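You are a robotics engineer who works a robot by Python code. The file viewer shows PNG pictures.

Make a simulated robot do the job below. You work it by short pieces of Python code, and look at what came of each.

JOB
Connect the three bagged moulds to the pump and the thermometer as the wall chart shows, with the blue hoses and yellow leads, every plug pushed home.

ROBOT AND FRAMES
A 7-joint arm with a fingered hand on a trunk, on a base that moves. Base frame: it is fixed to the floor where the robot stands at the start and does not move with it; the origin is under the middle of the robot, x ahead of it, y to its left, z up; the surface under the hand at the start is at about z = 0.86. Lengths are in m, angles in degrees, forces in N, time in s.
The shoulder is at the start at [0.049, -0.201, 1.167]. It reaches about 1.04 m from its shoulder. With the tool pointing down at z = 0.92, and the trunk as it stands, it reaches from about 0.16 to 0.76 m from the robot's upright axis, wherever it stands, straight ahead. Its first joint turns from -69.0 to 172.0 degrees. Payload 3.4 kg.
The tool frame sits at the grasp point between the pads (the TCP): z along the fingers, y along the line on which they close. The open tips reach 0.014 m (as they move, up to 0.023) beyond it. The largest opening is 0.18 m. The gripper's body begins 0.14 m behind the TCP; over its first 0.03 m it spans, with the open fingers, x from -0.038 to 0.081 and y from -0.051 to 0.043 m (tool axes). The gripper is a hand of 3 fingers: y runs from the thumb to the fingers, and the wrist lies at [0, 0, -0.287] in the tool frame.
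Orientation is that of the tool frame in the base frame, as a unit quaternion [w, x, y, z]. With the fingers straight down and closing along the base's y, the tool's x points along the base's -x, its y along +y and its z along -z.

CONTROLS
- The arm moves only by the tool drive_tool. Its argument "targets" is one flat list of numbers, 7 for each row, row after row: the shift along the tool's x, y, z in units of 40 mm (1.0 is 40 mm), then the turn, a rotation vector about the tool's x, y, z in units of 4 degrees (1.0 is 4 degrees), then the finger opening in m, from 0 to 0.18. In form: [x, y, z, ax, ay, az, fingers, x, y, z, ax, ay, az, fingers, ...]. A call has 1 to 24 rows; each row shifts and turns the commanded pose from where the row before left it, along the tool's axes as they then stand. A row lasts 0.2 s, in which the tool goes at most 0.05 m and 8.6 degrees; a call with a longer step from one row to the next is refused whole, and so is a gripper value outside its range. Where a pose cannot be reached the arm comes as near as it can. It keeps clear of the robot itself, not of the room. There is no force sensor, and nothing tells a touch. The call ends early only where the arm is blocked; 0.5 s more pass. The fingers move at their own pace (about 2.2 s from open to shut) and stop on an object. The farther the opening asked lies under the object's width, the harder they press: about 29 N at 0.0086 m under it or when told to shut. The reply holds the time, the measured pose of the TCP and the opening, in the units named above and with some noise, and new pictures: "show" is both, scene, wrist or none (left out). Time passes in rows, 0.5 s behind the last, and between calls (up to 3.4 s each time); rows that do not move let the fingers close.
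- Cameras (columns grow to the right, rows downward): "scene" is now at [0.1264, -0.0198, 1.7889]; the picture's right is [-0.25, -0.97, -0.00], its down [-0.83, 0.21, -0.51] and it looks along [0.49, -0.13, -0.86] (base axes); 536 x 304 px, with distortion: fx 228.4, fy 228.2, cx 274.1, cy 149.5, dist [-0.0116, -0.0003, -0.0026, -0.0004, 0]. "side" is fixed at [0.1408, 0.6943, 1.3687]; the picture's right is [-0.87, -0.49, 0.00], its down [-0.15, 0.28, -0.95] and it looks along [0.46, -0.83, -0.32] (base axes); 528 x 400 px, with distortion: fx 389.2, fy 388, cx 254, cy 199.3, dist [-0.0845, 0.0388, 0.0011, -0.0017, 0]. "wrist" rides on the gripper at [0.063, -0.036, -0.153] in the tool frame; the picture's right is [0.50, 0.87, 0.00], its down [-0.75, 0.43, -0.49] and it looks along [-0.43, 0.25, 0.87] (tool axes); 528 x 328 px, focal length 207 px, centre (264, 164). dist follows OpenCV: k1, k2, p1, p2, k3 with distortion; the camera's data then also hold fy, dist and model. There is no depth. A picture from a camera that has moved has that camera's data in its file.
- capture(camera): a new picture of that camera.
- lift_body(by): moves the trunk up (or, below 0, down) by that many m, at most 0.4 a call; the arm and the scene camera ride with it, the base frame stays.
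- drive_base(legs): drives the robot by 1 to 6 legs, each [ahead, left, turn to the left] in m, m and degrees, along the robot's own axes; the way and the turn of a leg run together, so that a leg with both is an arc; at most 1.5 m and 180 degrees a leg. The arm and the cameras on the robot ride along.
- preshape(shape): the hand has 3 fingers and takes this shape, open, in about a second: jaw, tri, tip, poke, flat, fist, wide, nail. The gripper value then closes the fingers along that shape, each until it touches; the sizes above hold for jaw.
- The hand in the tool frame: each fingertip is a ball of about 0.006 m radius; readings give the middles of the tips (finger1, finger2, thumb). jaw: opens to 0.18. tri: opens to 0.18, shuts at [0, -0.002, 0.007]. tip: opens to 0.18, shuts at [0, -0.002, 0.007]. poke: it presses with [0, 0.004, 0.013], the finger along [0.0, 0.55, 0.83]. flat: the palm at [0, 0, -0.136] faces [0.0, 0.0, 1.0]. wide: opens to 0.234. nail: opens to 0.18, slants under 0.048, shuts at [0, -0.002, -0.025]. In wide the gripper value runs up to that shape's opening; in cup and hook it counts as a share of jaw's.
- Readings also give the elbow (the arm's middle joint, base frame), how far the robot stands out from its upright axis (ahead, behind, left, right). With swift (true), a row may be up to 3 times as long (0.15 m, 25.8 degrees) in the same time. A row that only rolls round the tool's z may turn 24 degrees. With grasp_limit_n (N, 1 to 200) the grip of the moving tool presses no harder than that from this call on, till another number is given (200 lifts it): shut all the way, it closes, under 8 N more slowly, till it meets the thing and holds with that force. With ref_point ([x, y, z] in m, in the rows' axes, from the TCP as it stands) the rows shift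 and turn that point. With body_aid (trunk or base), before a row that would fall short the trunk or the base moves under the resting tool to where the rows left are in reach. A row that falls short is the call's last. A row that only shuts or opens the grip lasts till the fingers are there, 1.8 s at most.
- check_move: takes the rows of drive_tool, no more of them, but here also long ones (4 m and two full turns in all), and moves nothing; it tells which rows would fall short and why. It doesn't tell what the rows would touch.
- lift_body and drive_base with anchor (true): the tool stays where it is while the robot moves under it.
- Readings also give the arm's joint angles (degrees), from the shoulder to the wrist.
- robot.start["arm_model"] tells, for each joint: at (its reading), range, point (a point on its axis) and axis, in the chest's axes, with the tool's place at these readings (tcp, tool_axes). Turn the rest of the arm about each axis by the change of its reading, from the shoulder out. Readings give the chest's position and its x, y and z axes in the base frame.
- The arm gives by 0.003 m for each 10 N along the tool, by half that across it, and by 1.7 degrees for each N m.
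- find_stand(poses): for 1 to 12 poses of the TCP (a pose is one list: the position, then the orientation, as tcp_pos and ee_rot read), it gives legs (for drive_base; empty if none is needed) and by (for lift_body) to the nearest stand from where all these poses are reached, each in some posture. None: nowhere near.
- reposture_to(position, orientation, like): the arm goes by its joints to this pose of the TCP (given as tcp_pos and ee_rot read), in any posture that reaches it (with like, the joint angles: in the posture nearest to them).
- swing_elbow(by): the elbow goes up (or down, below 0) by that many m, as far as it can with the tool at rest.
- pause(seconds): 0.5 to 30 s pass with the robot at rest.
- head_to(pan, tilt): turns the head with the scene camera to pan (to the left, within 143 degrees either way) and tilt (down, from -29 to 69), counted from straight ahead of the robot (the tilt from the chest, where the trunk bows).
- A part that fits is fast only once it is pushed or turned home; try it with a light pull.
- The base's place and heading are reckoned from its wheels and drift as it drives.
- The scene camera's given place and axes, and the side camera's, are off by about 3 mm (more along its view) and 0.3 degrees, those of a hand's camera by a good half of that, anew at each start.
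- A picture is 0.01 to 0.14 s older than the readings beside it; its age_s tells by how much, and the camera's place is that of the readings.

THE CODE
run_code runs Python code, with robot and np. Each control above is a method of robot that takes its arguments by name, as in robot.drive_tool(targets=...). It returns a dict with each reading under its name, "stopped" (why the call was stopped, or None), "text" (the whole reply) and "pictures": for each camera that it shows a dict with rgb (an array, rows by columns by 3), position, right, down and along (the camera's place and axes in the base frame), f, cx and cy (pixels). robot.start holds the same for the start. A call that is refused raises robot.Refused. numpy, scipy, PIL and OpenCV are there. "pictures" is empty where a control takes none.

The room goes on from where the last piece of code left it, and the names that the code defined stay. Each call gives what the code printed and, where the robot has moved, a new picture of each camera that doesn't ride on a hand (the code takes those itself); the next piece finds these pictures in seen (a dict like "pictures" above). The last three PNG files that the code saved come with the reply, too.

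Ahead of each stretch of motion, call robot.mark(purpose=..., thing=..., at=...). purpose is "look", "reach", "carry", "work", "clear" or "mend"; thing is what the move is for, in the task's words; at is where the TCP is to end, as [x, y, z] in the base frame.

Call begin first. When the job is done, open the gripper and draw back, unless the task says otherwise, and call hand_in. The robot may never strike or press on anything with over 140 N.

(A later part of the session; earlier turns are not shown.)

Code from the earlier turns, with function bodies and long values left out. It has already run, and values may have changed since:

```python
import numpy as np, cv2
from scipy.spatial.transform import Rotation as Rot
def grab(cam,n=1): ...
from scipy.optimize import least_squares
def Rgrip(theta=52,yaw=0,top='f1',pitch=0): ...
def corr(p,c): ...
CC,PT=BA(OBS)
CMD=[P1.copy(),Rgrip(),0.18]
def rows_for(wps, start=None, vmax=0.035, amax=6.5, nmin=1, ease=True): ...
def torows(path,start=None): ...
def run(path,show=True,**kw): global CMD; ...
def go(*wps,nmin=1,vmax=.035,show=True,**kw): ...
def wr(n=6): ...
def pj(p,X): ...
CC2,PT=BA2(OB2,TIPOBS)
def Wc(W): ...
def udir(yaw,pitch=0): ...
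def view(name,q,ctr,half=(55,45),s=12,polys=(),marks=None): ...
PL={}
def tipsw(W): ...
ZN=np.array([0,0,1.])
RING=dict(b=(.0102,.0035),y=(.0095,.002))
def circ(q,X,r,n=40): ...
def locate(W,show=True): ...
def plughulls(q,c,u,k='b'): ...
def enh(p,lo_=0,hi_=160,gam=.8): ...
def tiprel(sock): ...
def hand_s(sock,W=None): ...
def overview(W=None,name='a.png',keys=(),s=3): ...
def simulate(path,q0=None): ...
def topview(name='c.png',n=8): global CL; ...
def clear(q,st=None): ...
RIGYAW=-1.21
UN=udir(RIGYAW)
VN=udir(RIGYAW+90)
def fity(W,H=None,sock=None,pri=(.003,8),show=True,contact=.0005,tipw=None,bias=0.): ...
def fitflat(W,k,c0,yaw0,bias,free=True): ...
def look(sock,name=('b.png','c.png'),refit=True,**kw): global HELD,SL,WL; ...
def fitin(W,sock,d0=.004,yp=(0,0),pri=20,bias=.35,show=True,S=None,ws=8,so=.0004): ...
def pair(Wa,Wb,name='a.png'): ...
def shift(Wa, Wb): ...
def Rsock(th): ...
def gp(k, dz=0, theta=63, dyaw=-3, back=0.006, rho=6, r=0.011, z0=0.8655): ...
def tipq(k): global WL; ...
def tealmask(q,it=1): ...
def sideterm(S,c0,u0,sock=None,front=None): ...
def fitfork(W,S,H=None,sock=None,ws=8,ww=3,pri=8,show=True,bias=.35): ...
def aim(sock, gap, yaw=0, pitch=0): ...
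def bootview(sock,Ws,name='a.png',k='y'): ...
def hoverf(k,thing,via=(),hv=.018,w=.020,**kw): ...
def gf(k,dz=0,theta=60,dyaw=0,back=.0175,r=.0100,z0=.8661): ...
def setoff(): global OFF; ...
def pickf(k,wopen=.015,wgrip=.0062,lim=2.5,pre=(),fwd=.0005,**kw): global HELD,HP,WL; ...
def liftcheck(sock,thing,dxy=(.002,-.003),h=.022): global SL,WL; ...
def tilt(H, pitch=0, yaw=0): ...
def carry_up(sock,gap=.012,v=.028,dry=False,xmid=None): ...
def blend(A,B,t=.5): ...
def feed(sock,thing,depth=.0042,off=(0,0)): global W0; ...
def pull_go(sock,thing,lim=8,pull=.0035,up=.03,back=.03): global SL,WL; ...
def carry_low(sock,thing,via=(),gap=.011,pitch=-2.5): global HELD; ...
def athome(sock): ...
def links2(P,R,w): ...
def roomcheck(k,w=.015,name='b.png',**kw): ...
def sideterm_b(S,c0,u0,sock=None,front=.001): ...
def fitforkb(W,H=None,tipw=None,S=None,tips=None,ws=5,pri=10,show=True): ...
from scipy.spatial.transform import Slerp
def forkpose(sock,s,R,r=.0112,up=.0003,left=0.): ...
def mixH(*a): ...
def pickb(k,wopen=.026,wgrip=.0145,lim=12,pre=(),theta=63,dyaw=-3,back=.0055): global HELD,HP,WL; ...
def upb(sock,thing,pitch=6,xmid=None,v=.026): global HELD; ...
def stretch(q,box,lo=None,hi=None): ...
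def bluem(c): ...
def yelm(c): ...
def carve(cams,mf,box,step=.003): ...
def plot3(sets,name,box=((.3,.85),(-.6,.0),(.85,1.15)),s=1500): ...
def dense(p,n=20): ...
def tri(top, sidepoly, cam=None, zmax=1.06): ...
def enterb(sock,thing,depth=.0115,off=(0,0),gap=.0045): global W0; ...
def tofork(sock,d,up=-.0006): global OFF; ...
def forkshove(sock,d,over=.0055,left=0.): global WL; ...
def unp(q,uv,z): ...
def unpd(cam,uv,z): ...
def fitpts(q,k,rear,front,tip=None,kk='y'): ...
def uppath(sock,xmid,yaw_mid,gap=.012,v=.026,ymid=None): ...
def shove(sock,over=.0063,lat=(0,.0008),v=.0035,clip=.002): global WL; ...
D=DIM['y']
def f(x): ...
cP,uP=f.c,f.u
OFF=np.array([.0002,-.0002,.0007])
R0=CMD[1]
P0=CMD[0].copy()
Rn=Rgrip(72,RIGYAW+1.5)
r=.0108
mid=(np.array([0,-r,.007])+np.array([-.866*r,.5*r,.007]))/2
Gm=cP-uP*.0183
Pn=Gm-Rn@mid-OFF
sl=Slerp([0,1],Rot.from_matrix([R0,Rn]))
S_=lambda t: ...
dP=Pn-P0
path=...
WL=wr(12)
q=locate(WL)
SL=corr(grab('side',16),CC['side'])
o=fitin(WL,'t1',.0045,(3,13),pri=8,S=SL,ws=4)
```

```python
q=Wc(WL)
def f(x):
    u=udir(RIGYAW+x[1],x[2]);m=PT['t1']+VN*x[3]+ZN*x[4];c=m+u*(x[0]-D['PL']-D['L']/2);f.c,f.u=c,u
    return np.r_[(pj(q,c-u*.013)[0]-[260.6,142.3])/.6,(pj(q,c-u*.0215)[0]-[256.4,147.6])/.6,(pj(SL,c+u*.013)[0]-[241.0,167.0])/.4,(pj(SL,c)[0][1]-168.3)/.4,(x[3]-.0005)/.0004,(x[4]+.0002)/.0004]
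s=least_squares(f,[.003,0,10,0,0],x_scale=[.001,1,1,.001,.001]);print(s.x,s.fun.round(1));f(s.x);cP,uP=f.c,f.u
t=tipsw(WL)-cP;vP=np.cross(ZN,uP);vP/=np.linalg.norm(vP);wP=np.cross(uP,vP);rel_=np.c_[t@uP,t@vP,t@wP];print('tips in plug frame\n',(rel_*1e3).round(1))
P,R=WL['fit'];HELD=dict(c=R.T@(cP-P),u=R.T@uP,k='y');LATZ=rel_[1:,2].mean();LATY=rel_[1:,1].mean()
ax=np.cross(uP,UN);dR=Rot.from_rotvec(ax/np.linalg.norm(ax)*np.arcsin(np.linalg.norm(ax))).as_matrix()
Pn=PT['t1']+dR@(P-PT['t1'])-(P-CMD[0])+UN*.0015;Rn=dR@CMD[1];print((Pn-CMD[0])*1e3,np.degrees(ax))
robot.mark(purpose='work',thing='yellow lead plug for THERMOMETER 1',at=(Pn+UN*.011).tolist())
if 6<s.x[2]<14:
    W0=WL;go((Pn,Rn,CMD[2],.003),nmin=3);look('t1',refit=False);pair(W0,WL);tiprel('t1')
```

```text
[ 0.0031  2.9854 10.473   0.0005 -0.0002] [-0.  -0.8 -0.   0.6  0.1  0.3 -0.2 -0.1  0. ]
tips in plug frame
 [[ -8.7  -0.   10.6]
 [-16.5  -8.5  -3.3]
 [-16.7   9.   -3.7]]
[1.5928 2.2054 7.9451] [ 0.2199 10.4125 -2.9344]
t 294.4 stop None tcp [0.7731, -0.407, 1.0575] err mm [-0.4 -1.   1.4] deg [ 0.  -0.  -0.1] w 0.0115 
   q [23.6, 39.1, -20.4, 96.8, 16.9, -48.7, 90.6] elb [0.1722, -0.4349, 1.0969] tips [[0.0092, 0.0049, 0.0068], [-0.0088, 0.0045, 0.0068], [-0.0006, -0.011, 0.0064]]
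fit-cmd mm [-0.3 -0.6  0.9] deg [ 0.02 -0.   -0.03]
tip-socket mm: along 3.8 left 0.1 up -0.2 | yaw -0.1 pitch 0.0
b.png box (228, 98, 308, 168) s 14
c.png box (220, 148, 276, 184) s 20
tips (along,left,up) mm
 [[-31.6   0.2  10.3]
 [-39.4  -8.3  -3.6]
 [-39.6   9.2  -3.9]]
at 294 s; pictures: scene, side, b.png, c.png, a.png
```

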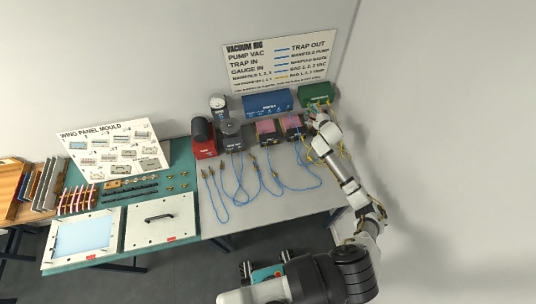

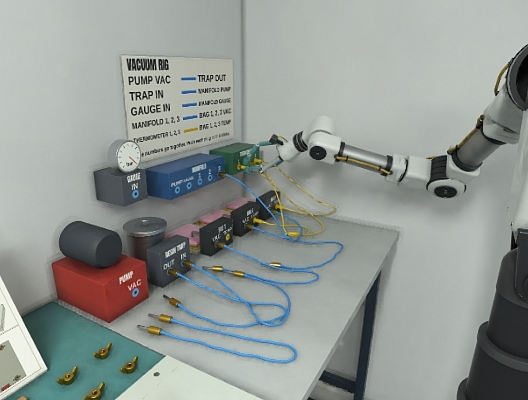

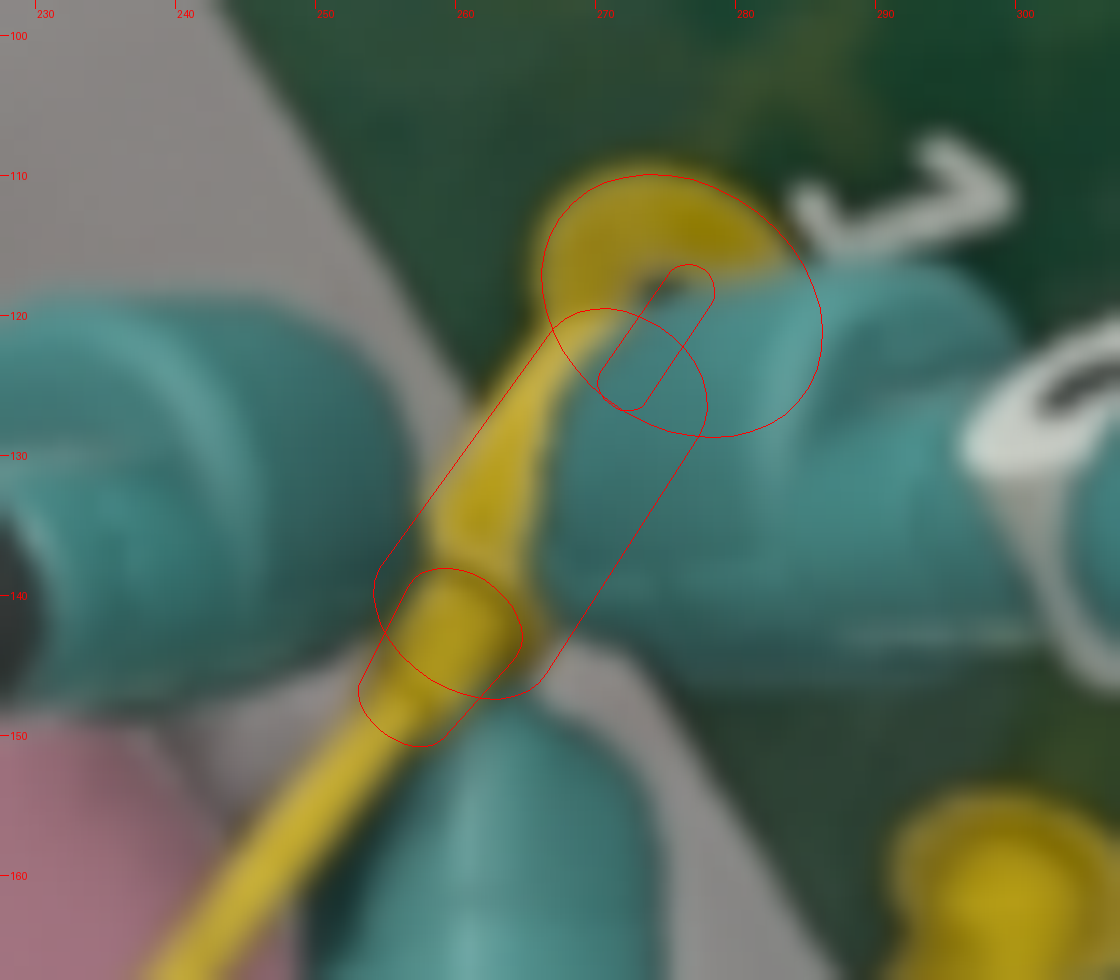

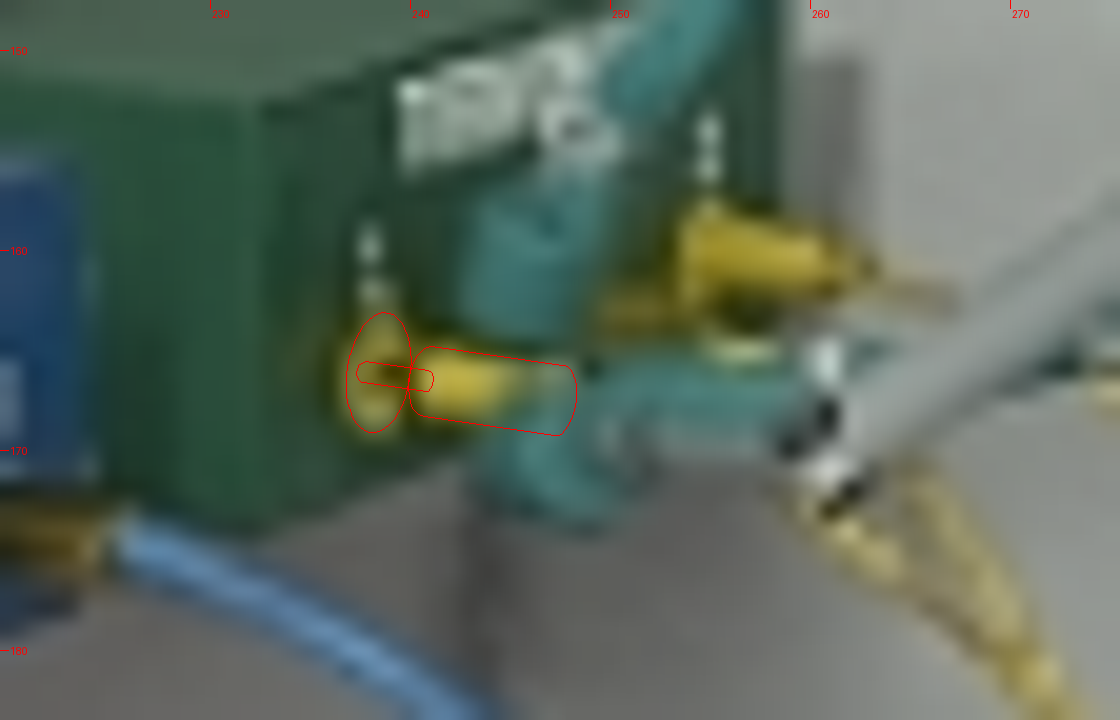

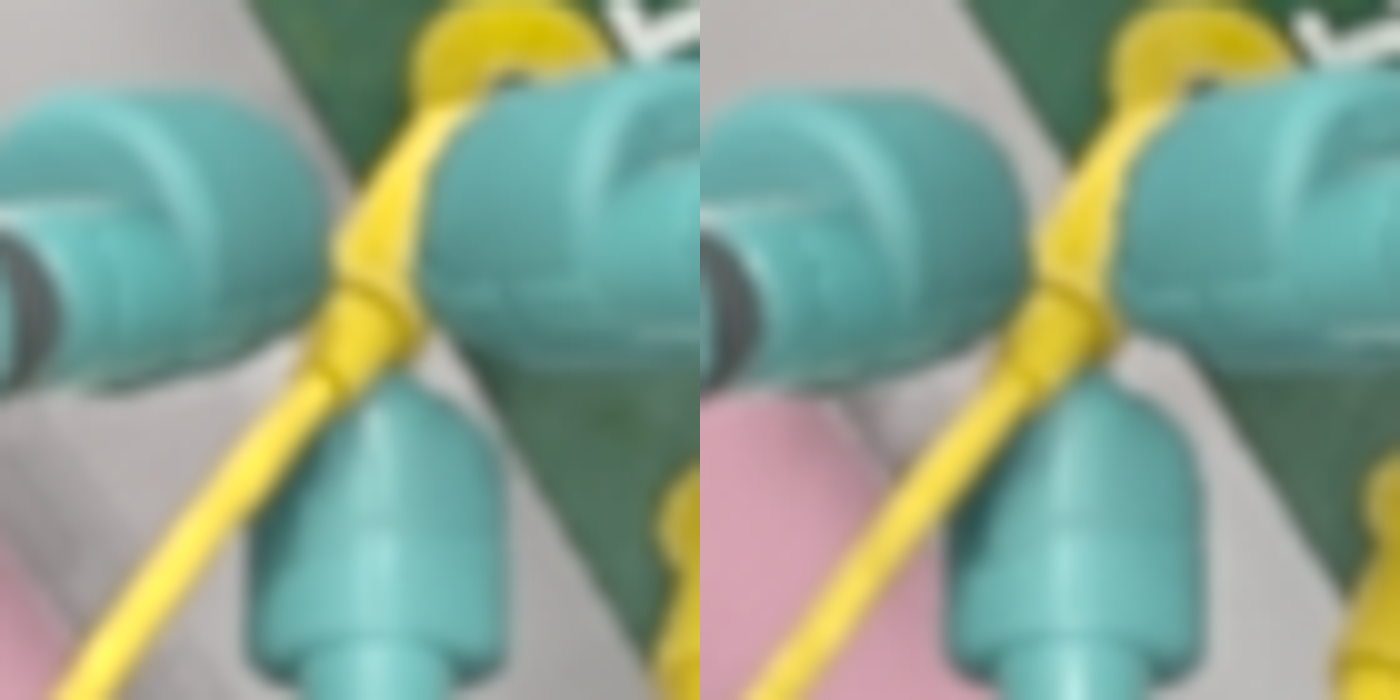

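```python
run([(CMD[0]+UN*.001,CMD[1],CMD[2])],grasp_limit_n=6,show=False) if False else None
t=(tipsw(WL)[1:]-PT['t1']).mean(0);adv=-.0275-t@UN+.0058
go((CMD[0]+UN*adv*.5-ZN*.0008,CMD[1],CMD[2],.003),(CMD[0]+UN*adv-ZN*.0012,CMD[1],CMD[2],.003),grasp_limit_n=6)
WL=wr(8);locate(WL);tiprel('t1');print('advance %.1f, arm gives %.1f'%(adv*1e3,-(WL['fit'][0]-CMD[0])@UN*1e3));bootview('t1',[WL],k='y');print(athome('t1'))
```

```text
t 296.1 stop None tcp [0.7858, -0.4075, 1.0565] err mm [-5.5 -1.2  1.6] deg [-0.   0.2 -0.1] w 0.0115 
   q [26.3, 38.6, -22.4, 93.3, 17.5, -47.8, 90.3] elb [0.1838, -0.4316, 1.1065] tips [[0.0067, 0.0043, 0.006], [-0.0096, 0.004, 0.0056], [-0.0003, -0.0109, 0.0068]]
fit-cmd mm [-4.8 -0.9  2. ] deg [-0.02  0.24  0.02]
tips (along,left,up) mm
 [[-20.3  -0.9   8.4]
 [-27.7  -8.6  -3.9]
 [-25.9   8.9  -4. ]]
advance 17.8, arm gives 4.8
t.png box (234, 118, 284, 168) s 14
True
at 296 s; pictures: scene, side, t.png, a.png
```

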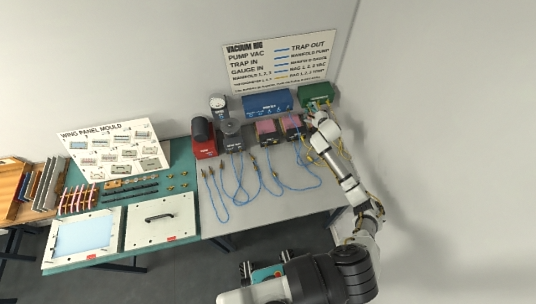

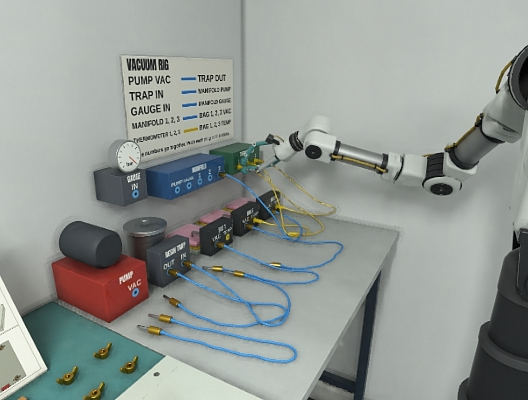

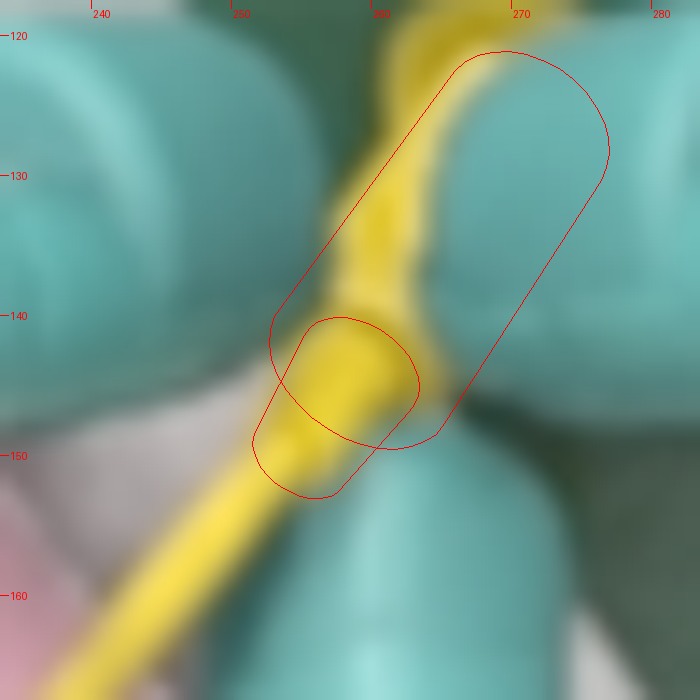

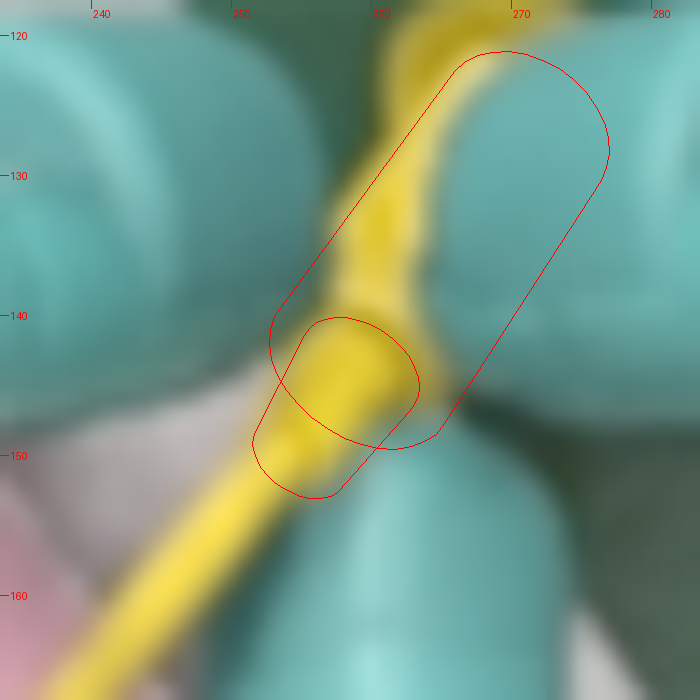

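```python
s0=hand_s('t1');go((CMD[0]+UN*.0018,CMD[1],CMD[2],.002),show=False);WL=wr(6);locate(WL);print('pressed: hand moved %.1f'%(hand_s('t1')-s0))
b=pull_go('t1','yellow lead plug for THERMOMETER 1',lim=6,pull=.004)
topview('c.png');SL=corr(grab('side',8),CC['side']);view('b.png',SL,(290,210),(80,65),8)
```

```text
fit-cmd mm [-3.1  0.4  3.2] deg [-0.06  0.12  0.03]
pressed: hand moved 3.5
pull: hand moved -0.3, arm gives 3.7
depth 14.1 yaw -0.2 pitch 0.1 off [ 1.2 -0.4] sd [0.6 0.4 0.5] rms 0.098
b.png box (225, 99, 305, 169) s 14
c.png box (224, 150, 280, 186) s 20
t.png box (232, 122, 282, 172) s 14
t.png box (236, 118, 286, 168) s 14
b.png box (210, 145, 370, 275) s 8
at 300 s; pictures: scene, side, a.png, c.png, b.png
```

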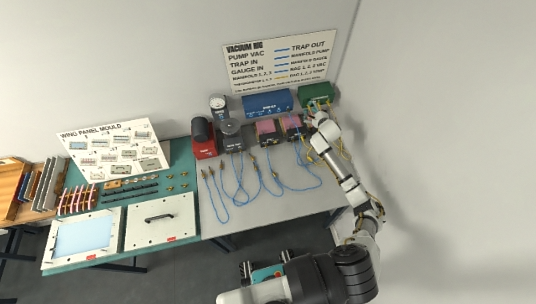

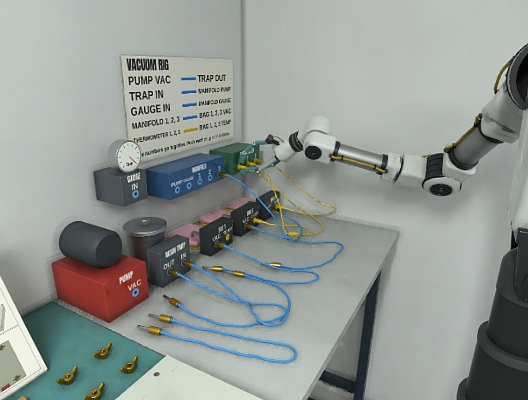

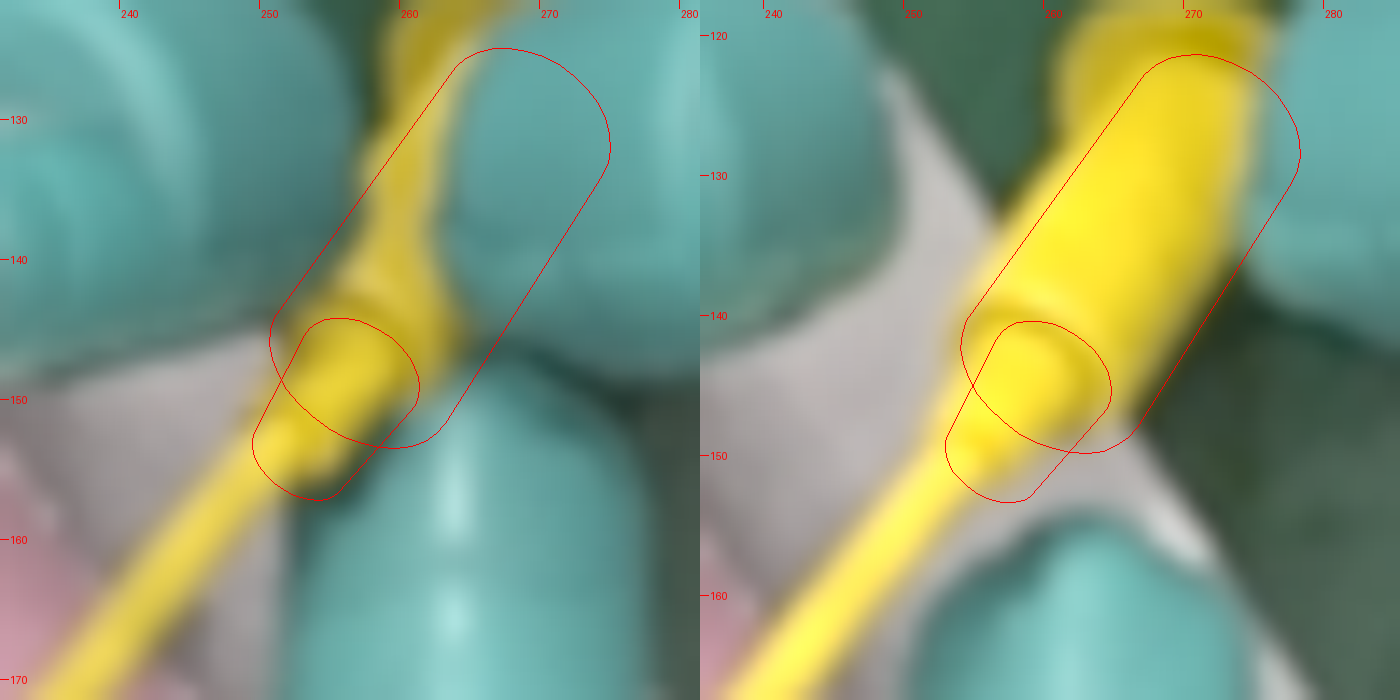

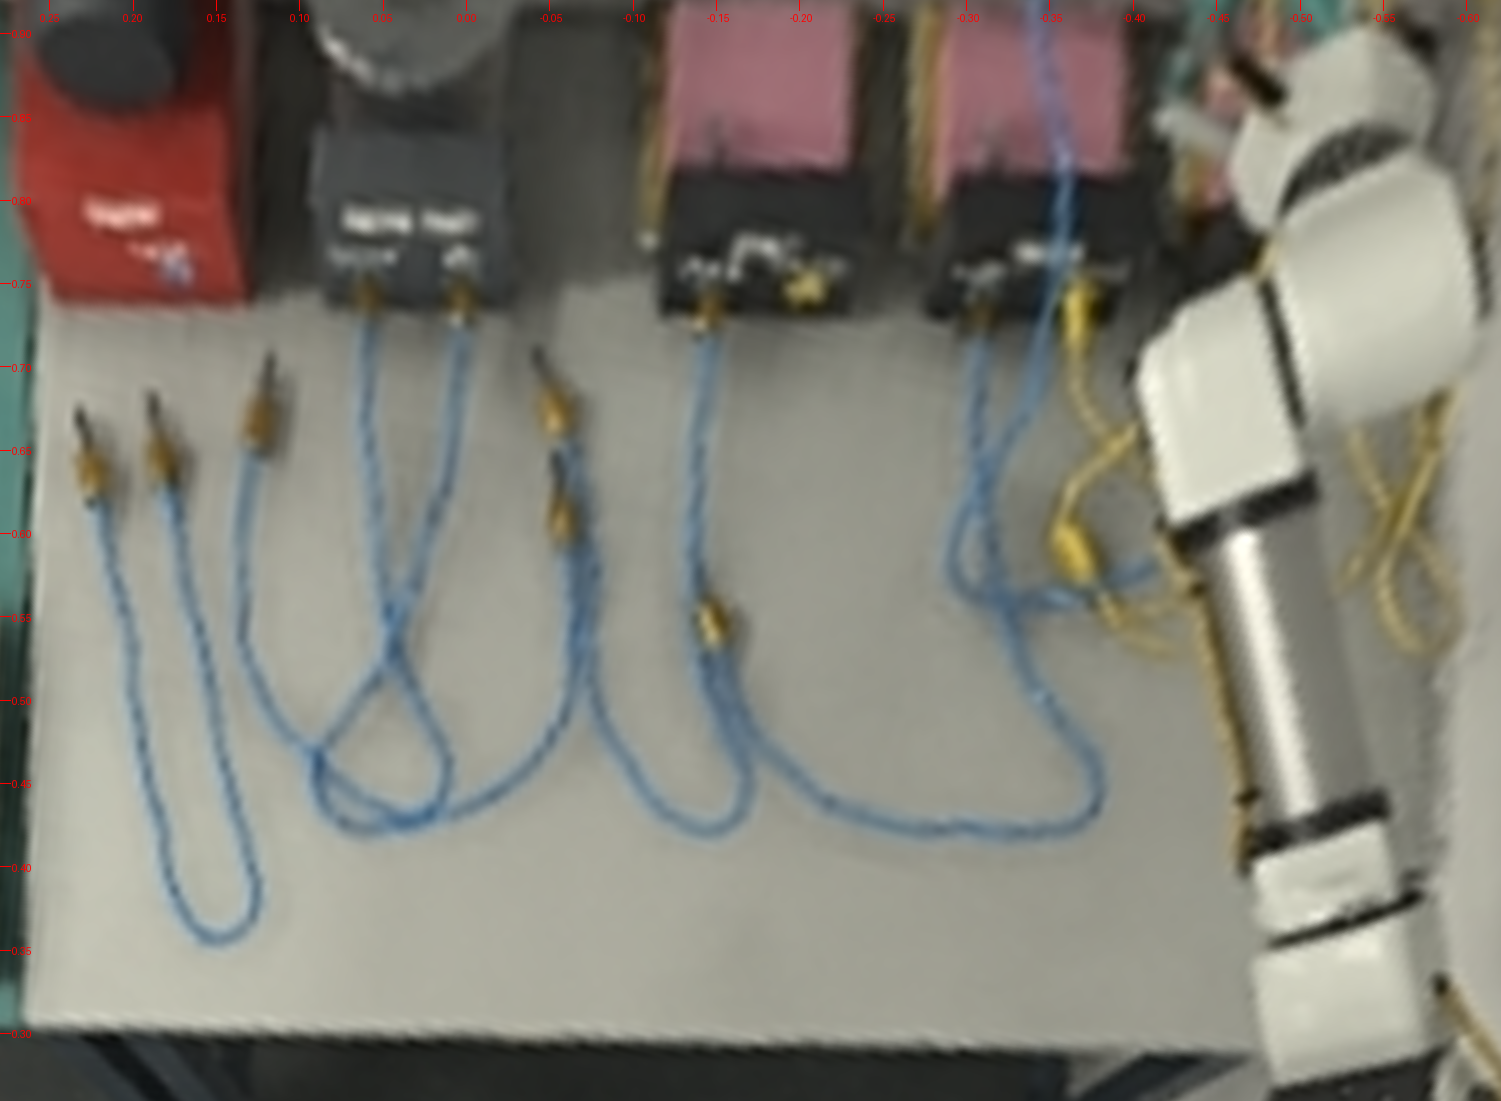

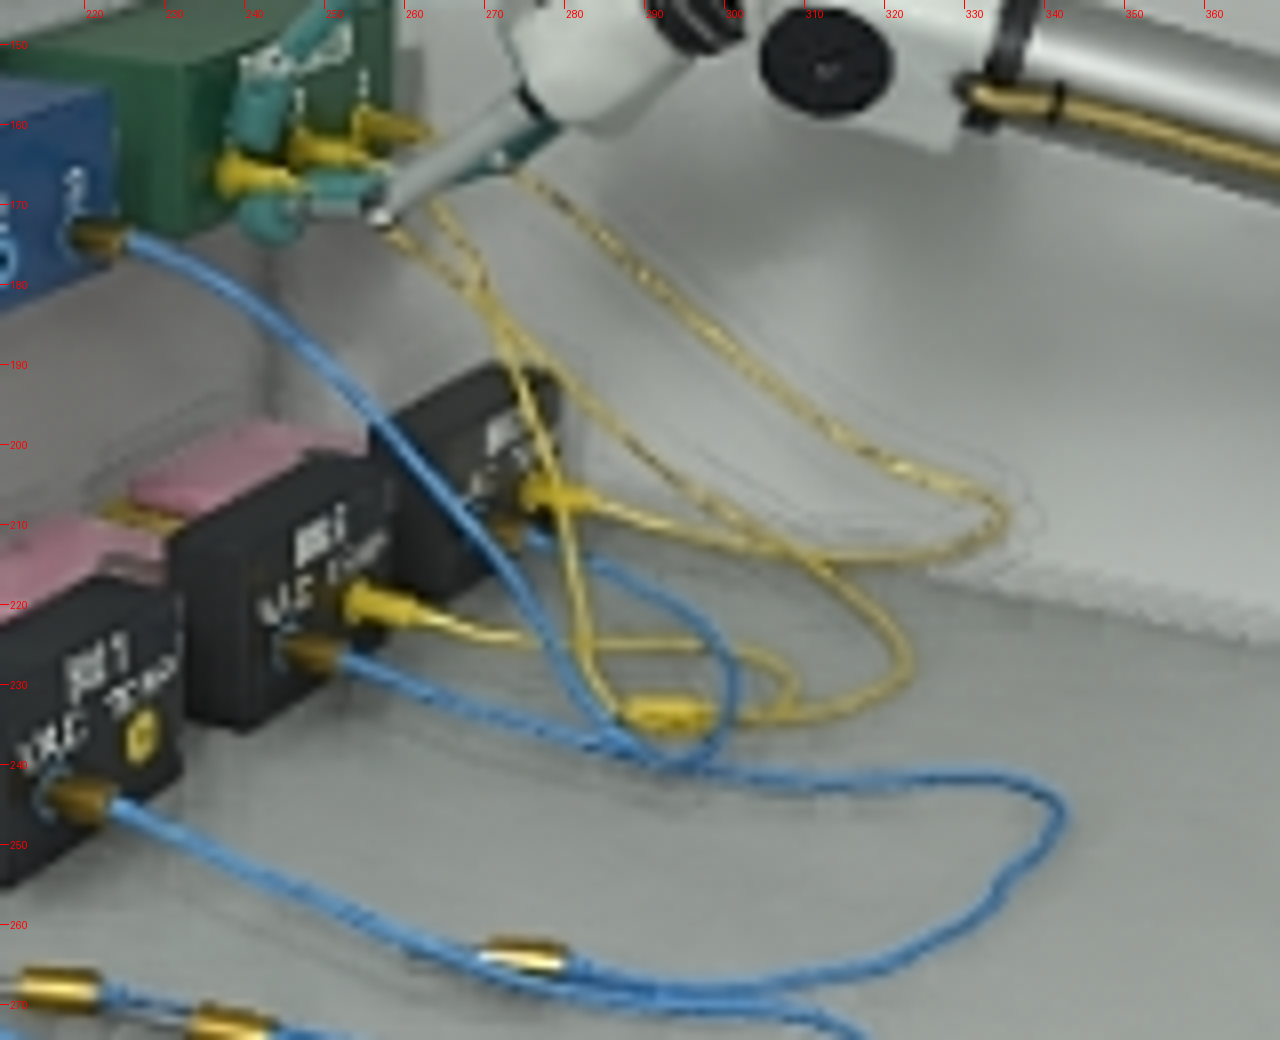

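```python
Rv=Rgrip(60,-12);Pv=np.array([.465,-.425,.945]);sl=Slerp([0,1],Rot.from_matrix([CMD[1],Rv]));S_=lambda t:sl([t]).as_matrix()[0]
wps=b+[(np.array([.66,-.405,1.085]),S_(.7),.026),(np.array([.54,-.415,1.03]),Rv,.026),(Pv,Rv,.026,.028)]
path=rows_for(wps);cs=[clear(x) for x in simulate(path)];print(cs[-1],min(c['ymin'] for c in cs))
robot.mark(purpose='reach',thing='yellow lead for BAG 1 TEMP',at=Pv.tolist())
if min(c['ymin'] for c in cs)>-.55:
    run(path);WL=wr(10);locate(WL);overview(name='a.png');topview('c.png');SL=corr(grab('side',12),CC['side']);view('b.png',SL,(305,215),(55,40),13)
```

```text
{'low': 0.13, 'ymin': -0.474, 'elbow': array([-0.14, -0.4 ,  1.08]), 'q': array([-35.,  31.,   3., 127., -12., -40., 106.])} -0.535
t 304.0 stop None tcp [0.4654, -0.4263, 0.9454] err mm [ 0.4 -1.3  0.4] deg [ 0.3 -0.2  0.1] w 0.0256 
   q [-34.1, 30.1, 4.0, 126.9, -10.7, -39.3, 104.8] elb [-0.1386, -0.3976, 1.0772] tips [[0.0159, 0.0106, 0.0073], [-0.016, 0.0097, 0.0076], [0.0003, -0.0194, 0.0059]]
fit-cmd mm [ 0.3 -0.7  0.2] deg [ 0.2  -0.11  0.09]
a.png box (0, 0, 528, 328) s 3
b.png box (250, 175, 360, 255) s 13
at 304 s; pictures: scene, side, a.png, c.png, b.png
```

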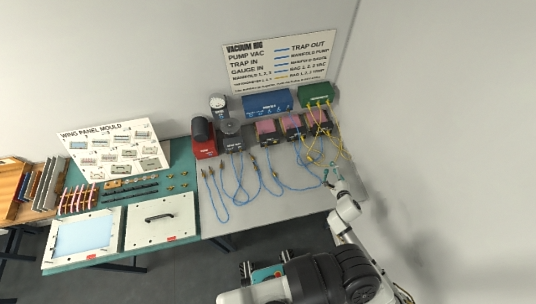

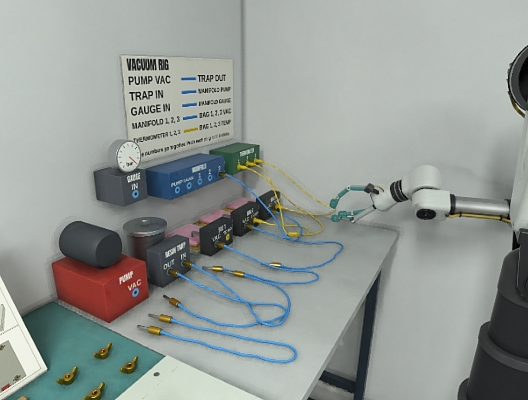

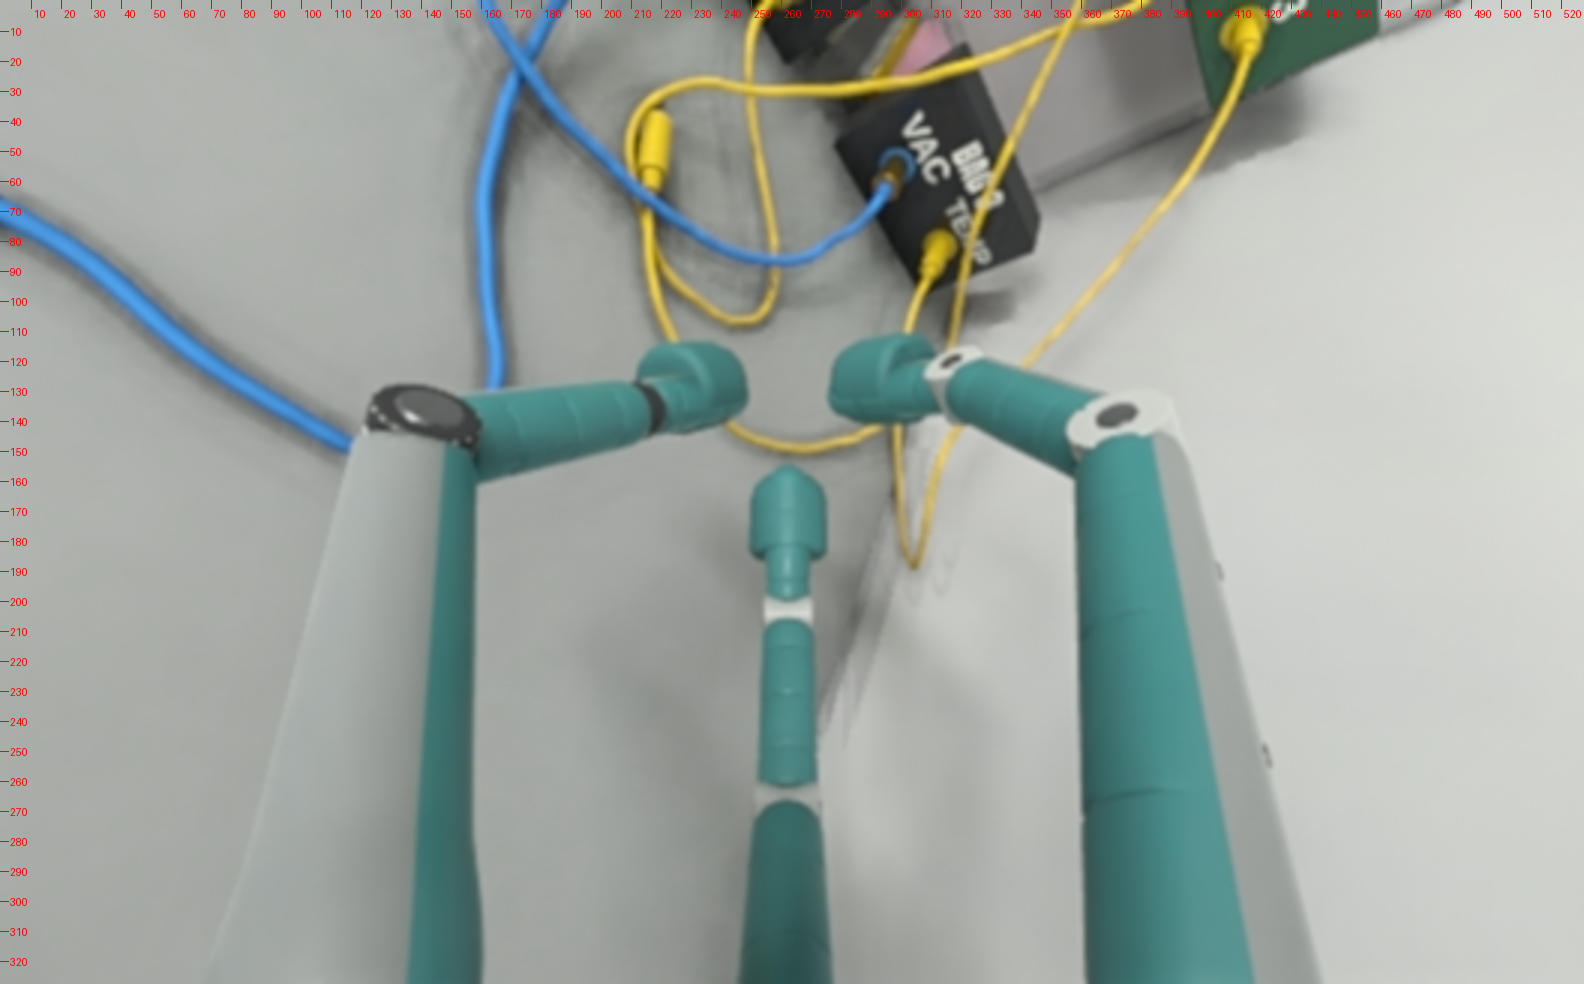

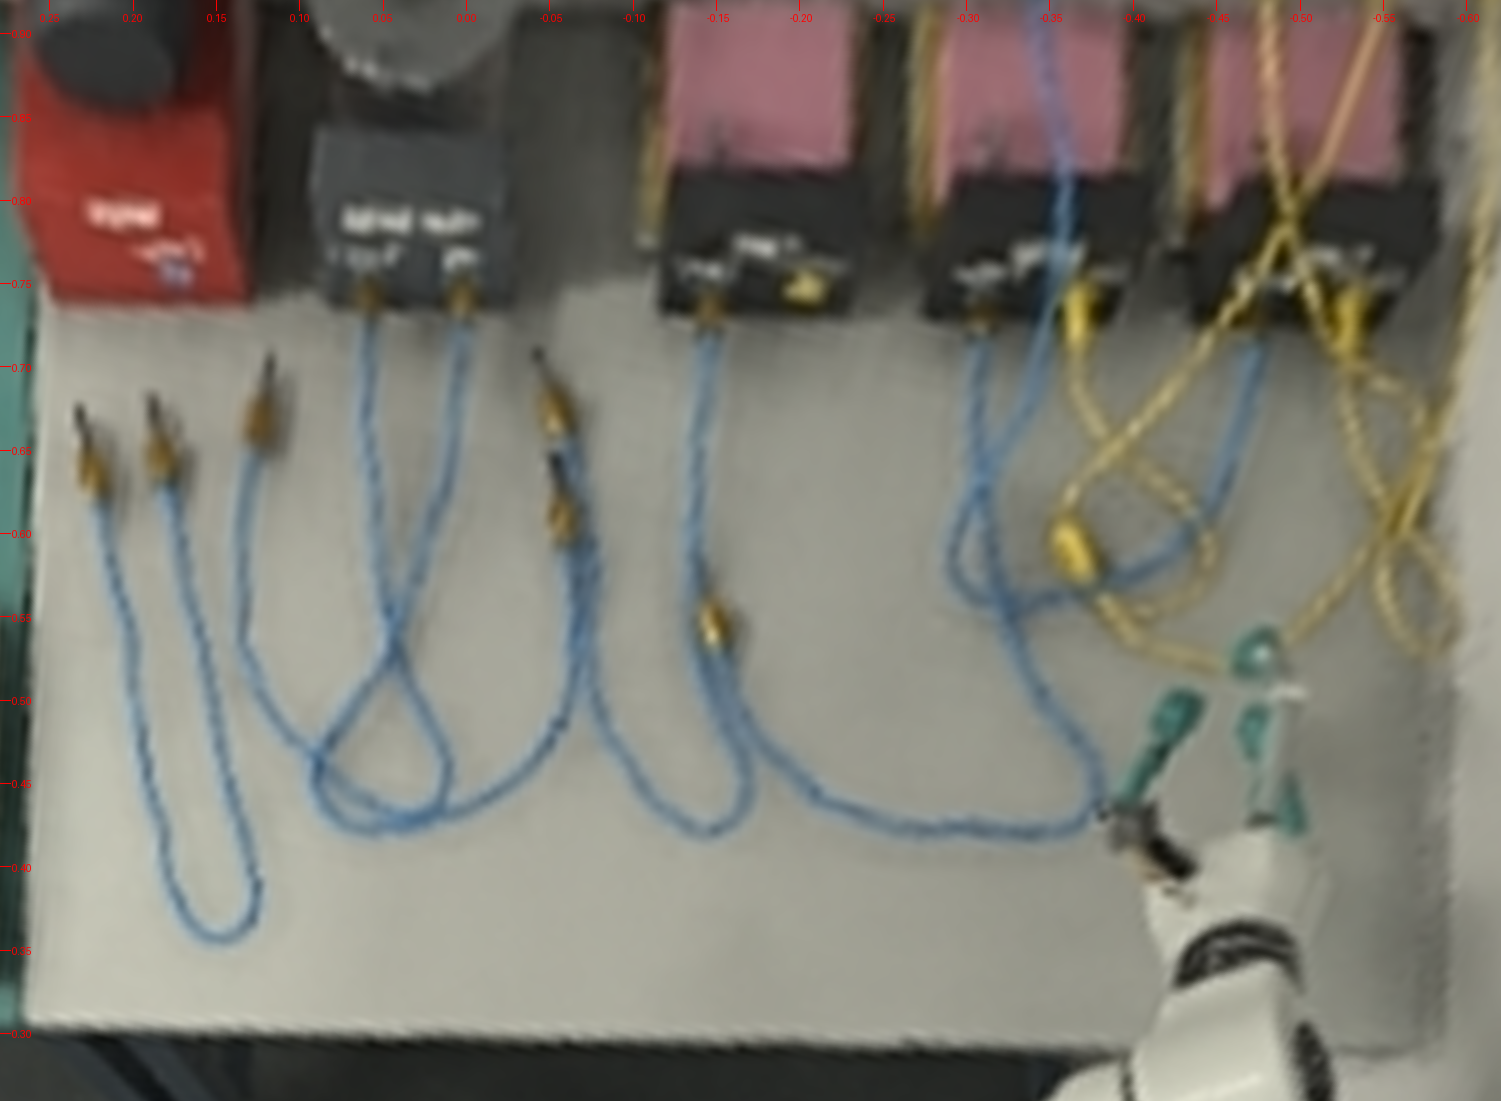

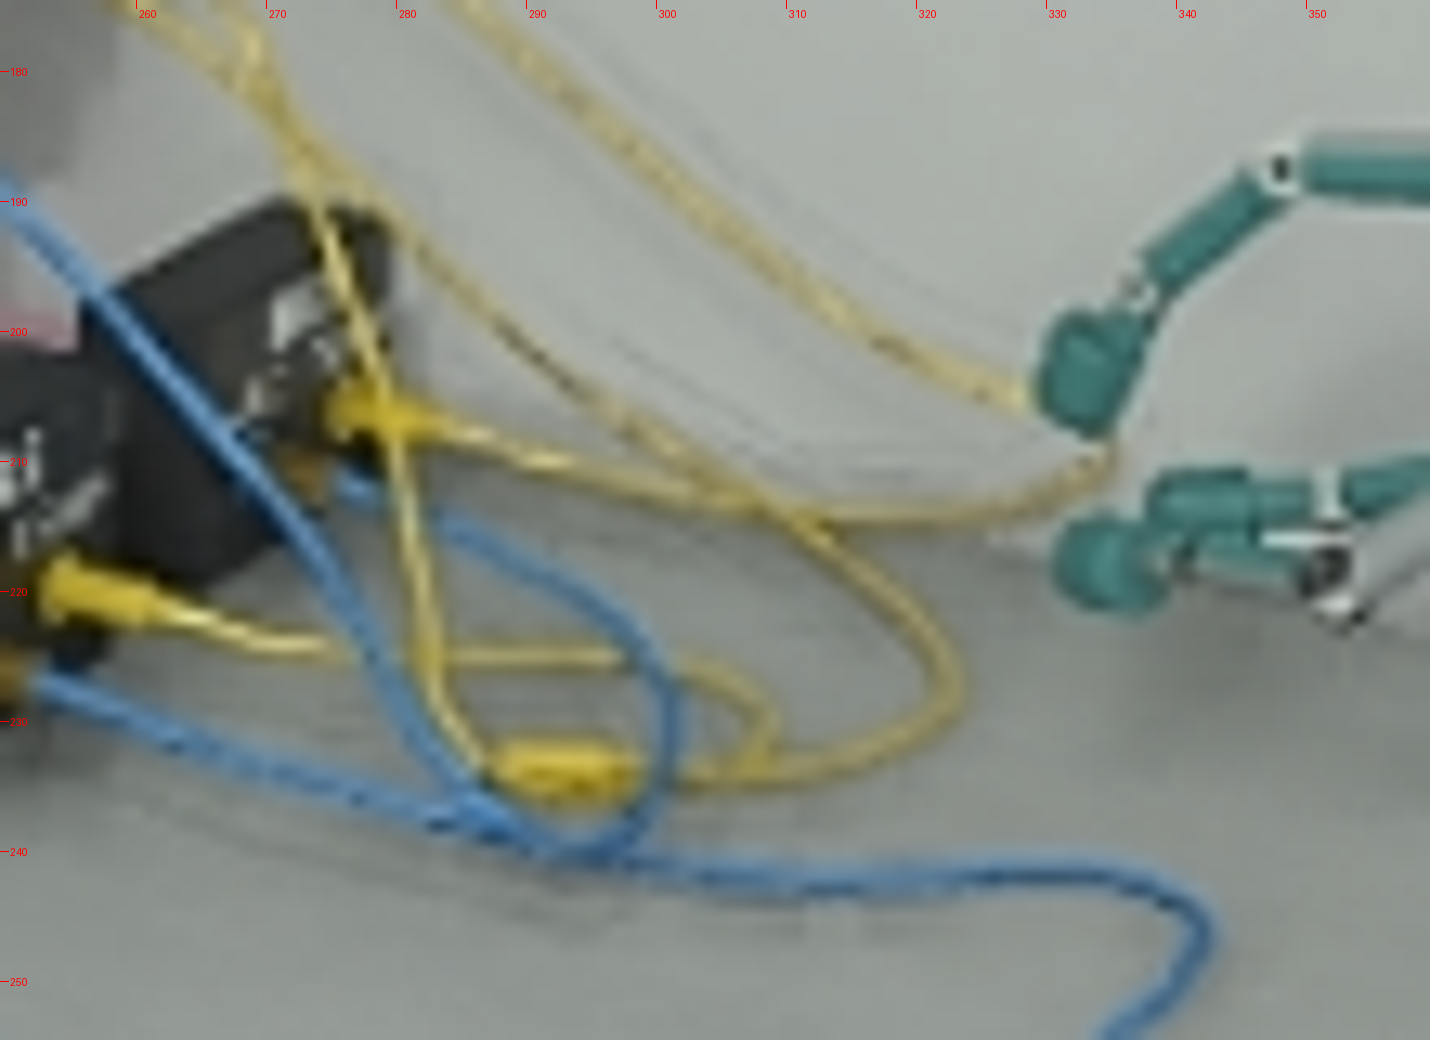

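```python
def tri2(camA,ptsA,camB,polyB,zmin=.8615,zmax=1.05):
    D_=dense(polyB);zs=np.arange(zmin,zmax,.0007);C=camA['position'];cost=[];pts=[]
    for p in ptsA:
        d=camA['along']+(p[0]-camA['cx'])/camA['f']*camA['right']+(p[1]-camA['cy'])/camA['f']*camA['down'];L=C+np.arange(.08,.5,.0008)[:,None]*d;L=L[L[:,2]>=zmin]
        dd=np.linalg.norm(pj(camB,L)[:,None]-D_[None],axis=2);cost.append(dd.min(0));pts.append(L[dd.argmin(0)])
    acc=[cost[0]**2];bk=[]
    for c_ in cost[1:]:
        m=np.minimum.accumulate(acc[-1]);bk.append(np.array([np.argmin(acc[-1][:j+1]) for j in range(len(m))]));acc.append(m+c_**2)
    j=int(np.argmin(acc[-1]));js=[j]
    for idx in bk[::-1]: j=idx[j];js.append(j)
    js=js[::-1];return np.array([p[j] for p,j in zip(pts,js)]),np.array([c_[j] for c_,j in zip(cost,js)])
q=Wc(WL)
HC,e=tri2(q,[(217,62),(216,80),(219,98),(225,114),(243,141),(255,147.5),(268,149.5),(282,146.5),(295,141),(317,113),(321,90),(329,65),(343,35),(359,3)],SL,[(297,234.3),(307,234.3),(315,233),(320.5,230.5),(323,227),(321.5,223),(316,218),(308,213),(298,206.5),(288,199.5),(278,190.5),(268,182.5),(259,175)])
print(np.c_[HC,e].round(3));pts=np.r_[HC,[PT['t1']-UN*.035]];print('length',np.linalg.norm(np.diff(pts,axis=0),axis=1).cumsum().round(3))
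PL['H0']=(np.array([.59,-.362,.866]),25.);fitpts(q,'H0',(217.3,55.5),(219,39.5))
FC2,e=tri2(q,[(160,0),(176,23),(195,46),(215,65),(238,80),(260,87),(278,81),(293,66)],SL,[(281,230),(286,236),(291,239.3),(296,239.3),(300,234),(301,229),(298,223),(291,218),(283,214),(276,211.5)]);print(np.c_[FC2,e].round(3))
```

```text
[[ 0.578 -0.374  0.864  0.187]
 [ 0.557 -0.386  0.864  0.076]
 [ 0.541 -0.401  0.863  0.043]
 [ 0.532 -0.418  0.862  0.108]
 [ 0.523 -0.458  0.862  0.494]
 [ 0.528 -0.478  0.865  0.086]
 [ 0.541 -0.498  0.868  0.126]
 [ 0.565 -0.52   0.87   0.089]
 [ 0.597 -0.543  0.872  0.15 ]
 [ 0.661 -0.546  0.898  0.108]
 [ 0.665 -0.509  0.922  0.072]
 [ 0.674 -0.48   0.947  0.133]
 [ 0.693 -0.457  0.974  0.101]
 [ 0.716 -0.439  0.999  0.11 ]]
length [0.024 0.046 0.066 0.107 0.127 0.152 0.184 0.223 0.293 0.337 0.376 0.416 0.456 0.545]
H0 [ 0.5946 -0.3642 23.1278] [-0.4  0.5  0.5 -0.6]
[[ 0.553 -0.302  0.88   0.084]
 [ 0.558 -0.321  0.872  0.1  ]
 [ 0.566 -0.346  0.864  0.116]
 [ 0.567 -0.374  0.868  0.124]
 [ 0.578 -0.405  0.873  0.079]
 [ 0.601 -0.434  0.877  0.057]
 [ 0.637 -0.453  0.883  0.091]
 [ 0.688 -0.462  0.89   0.096]]
at 304 s; pictures: none, as the robot has not moved
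```

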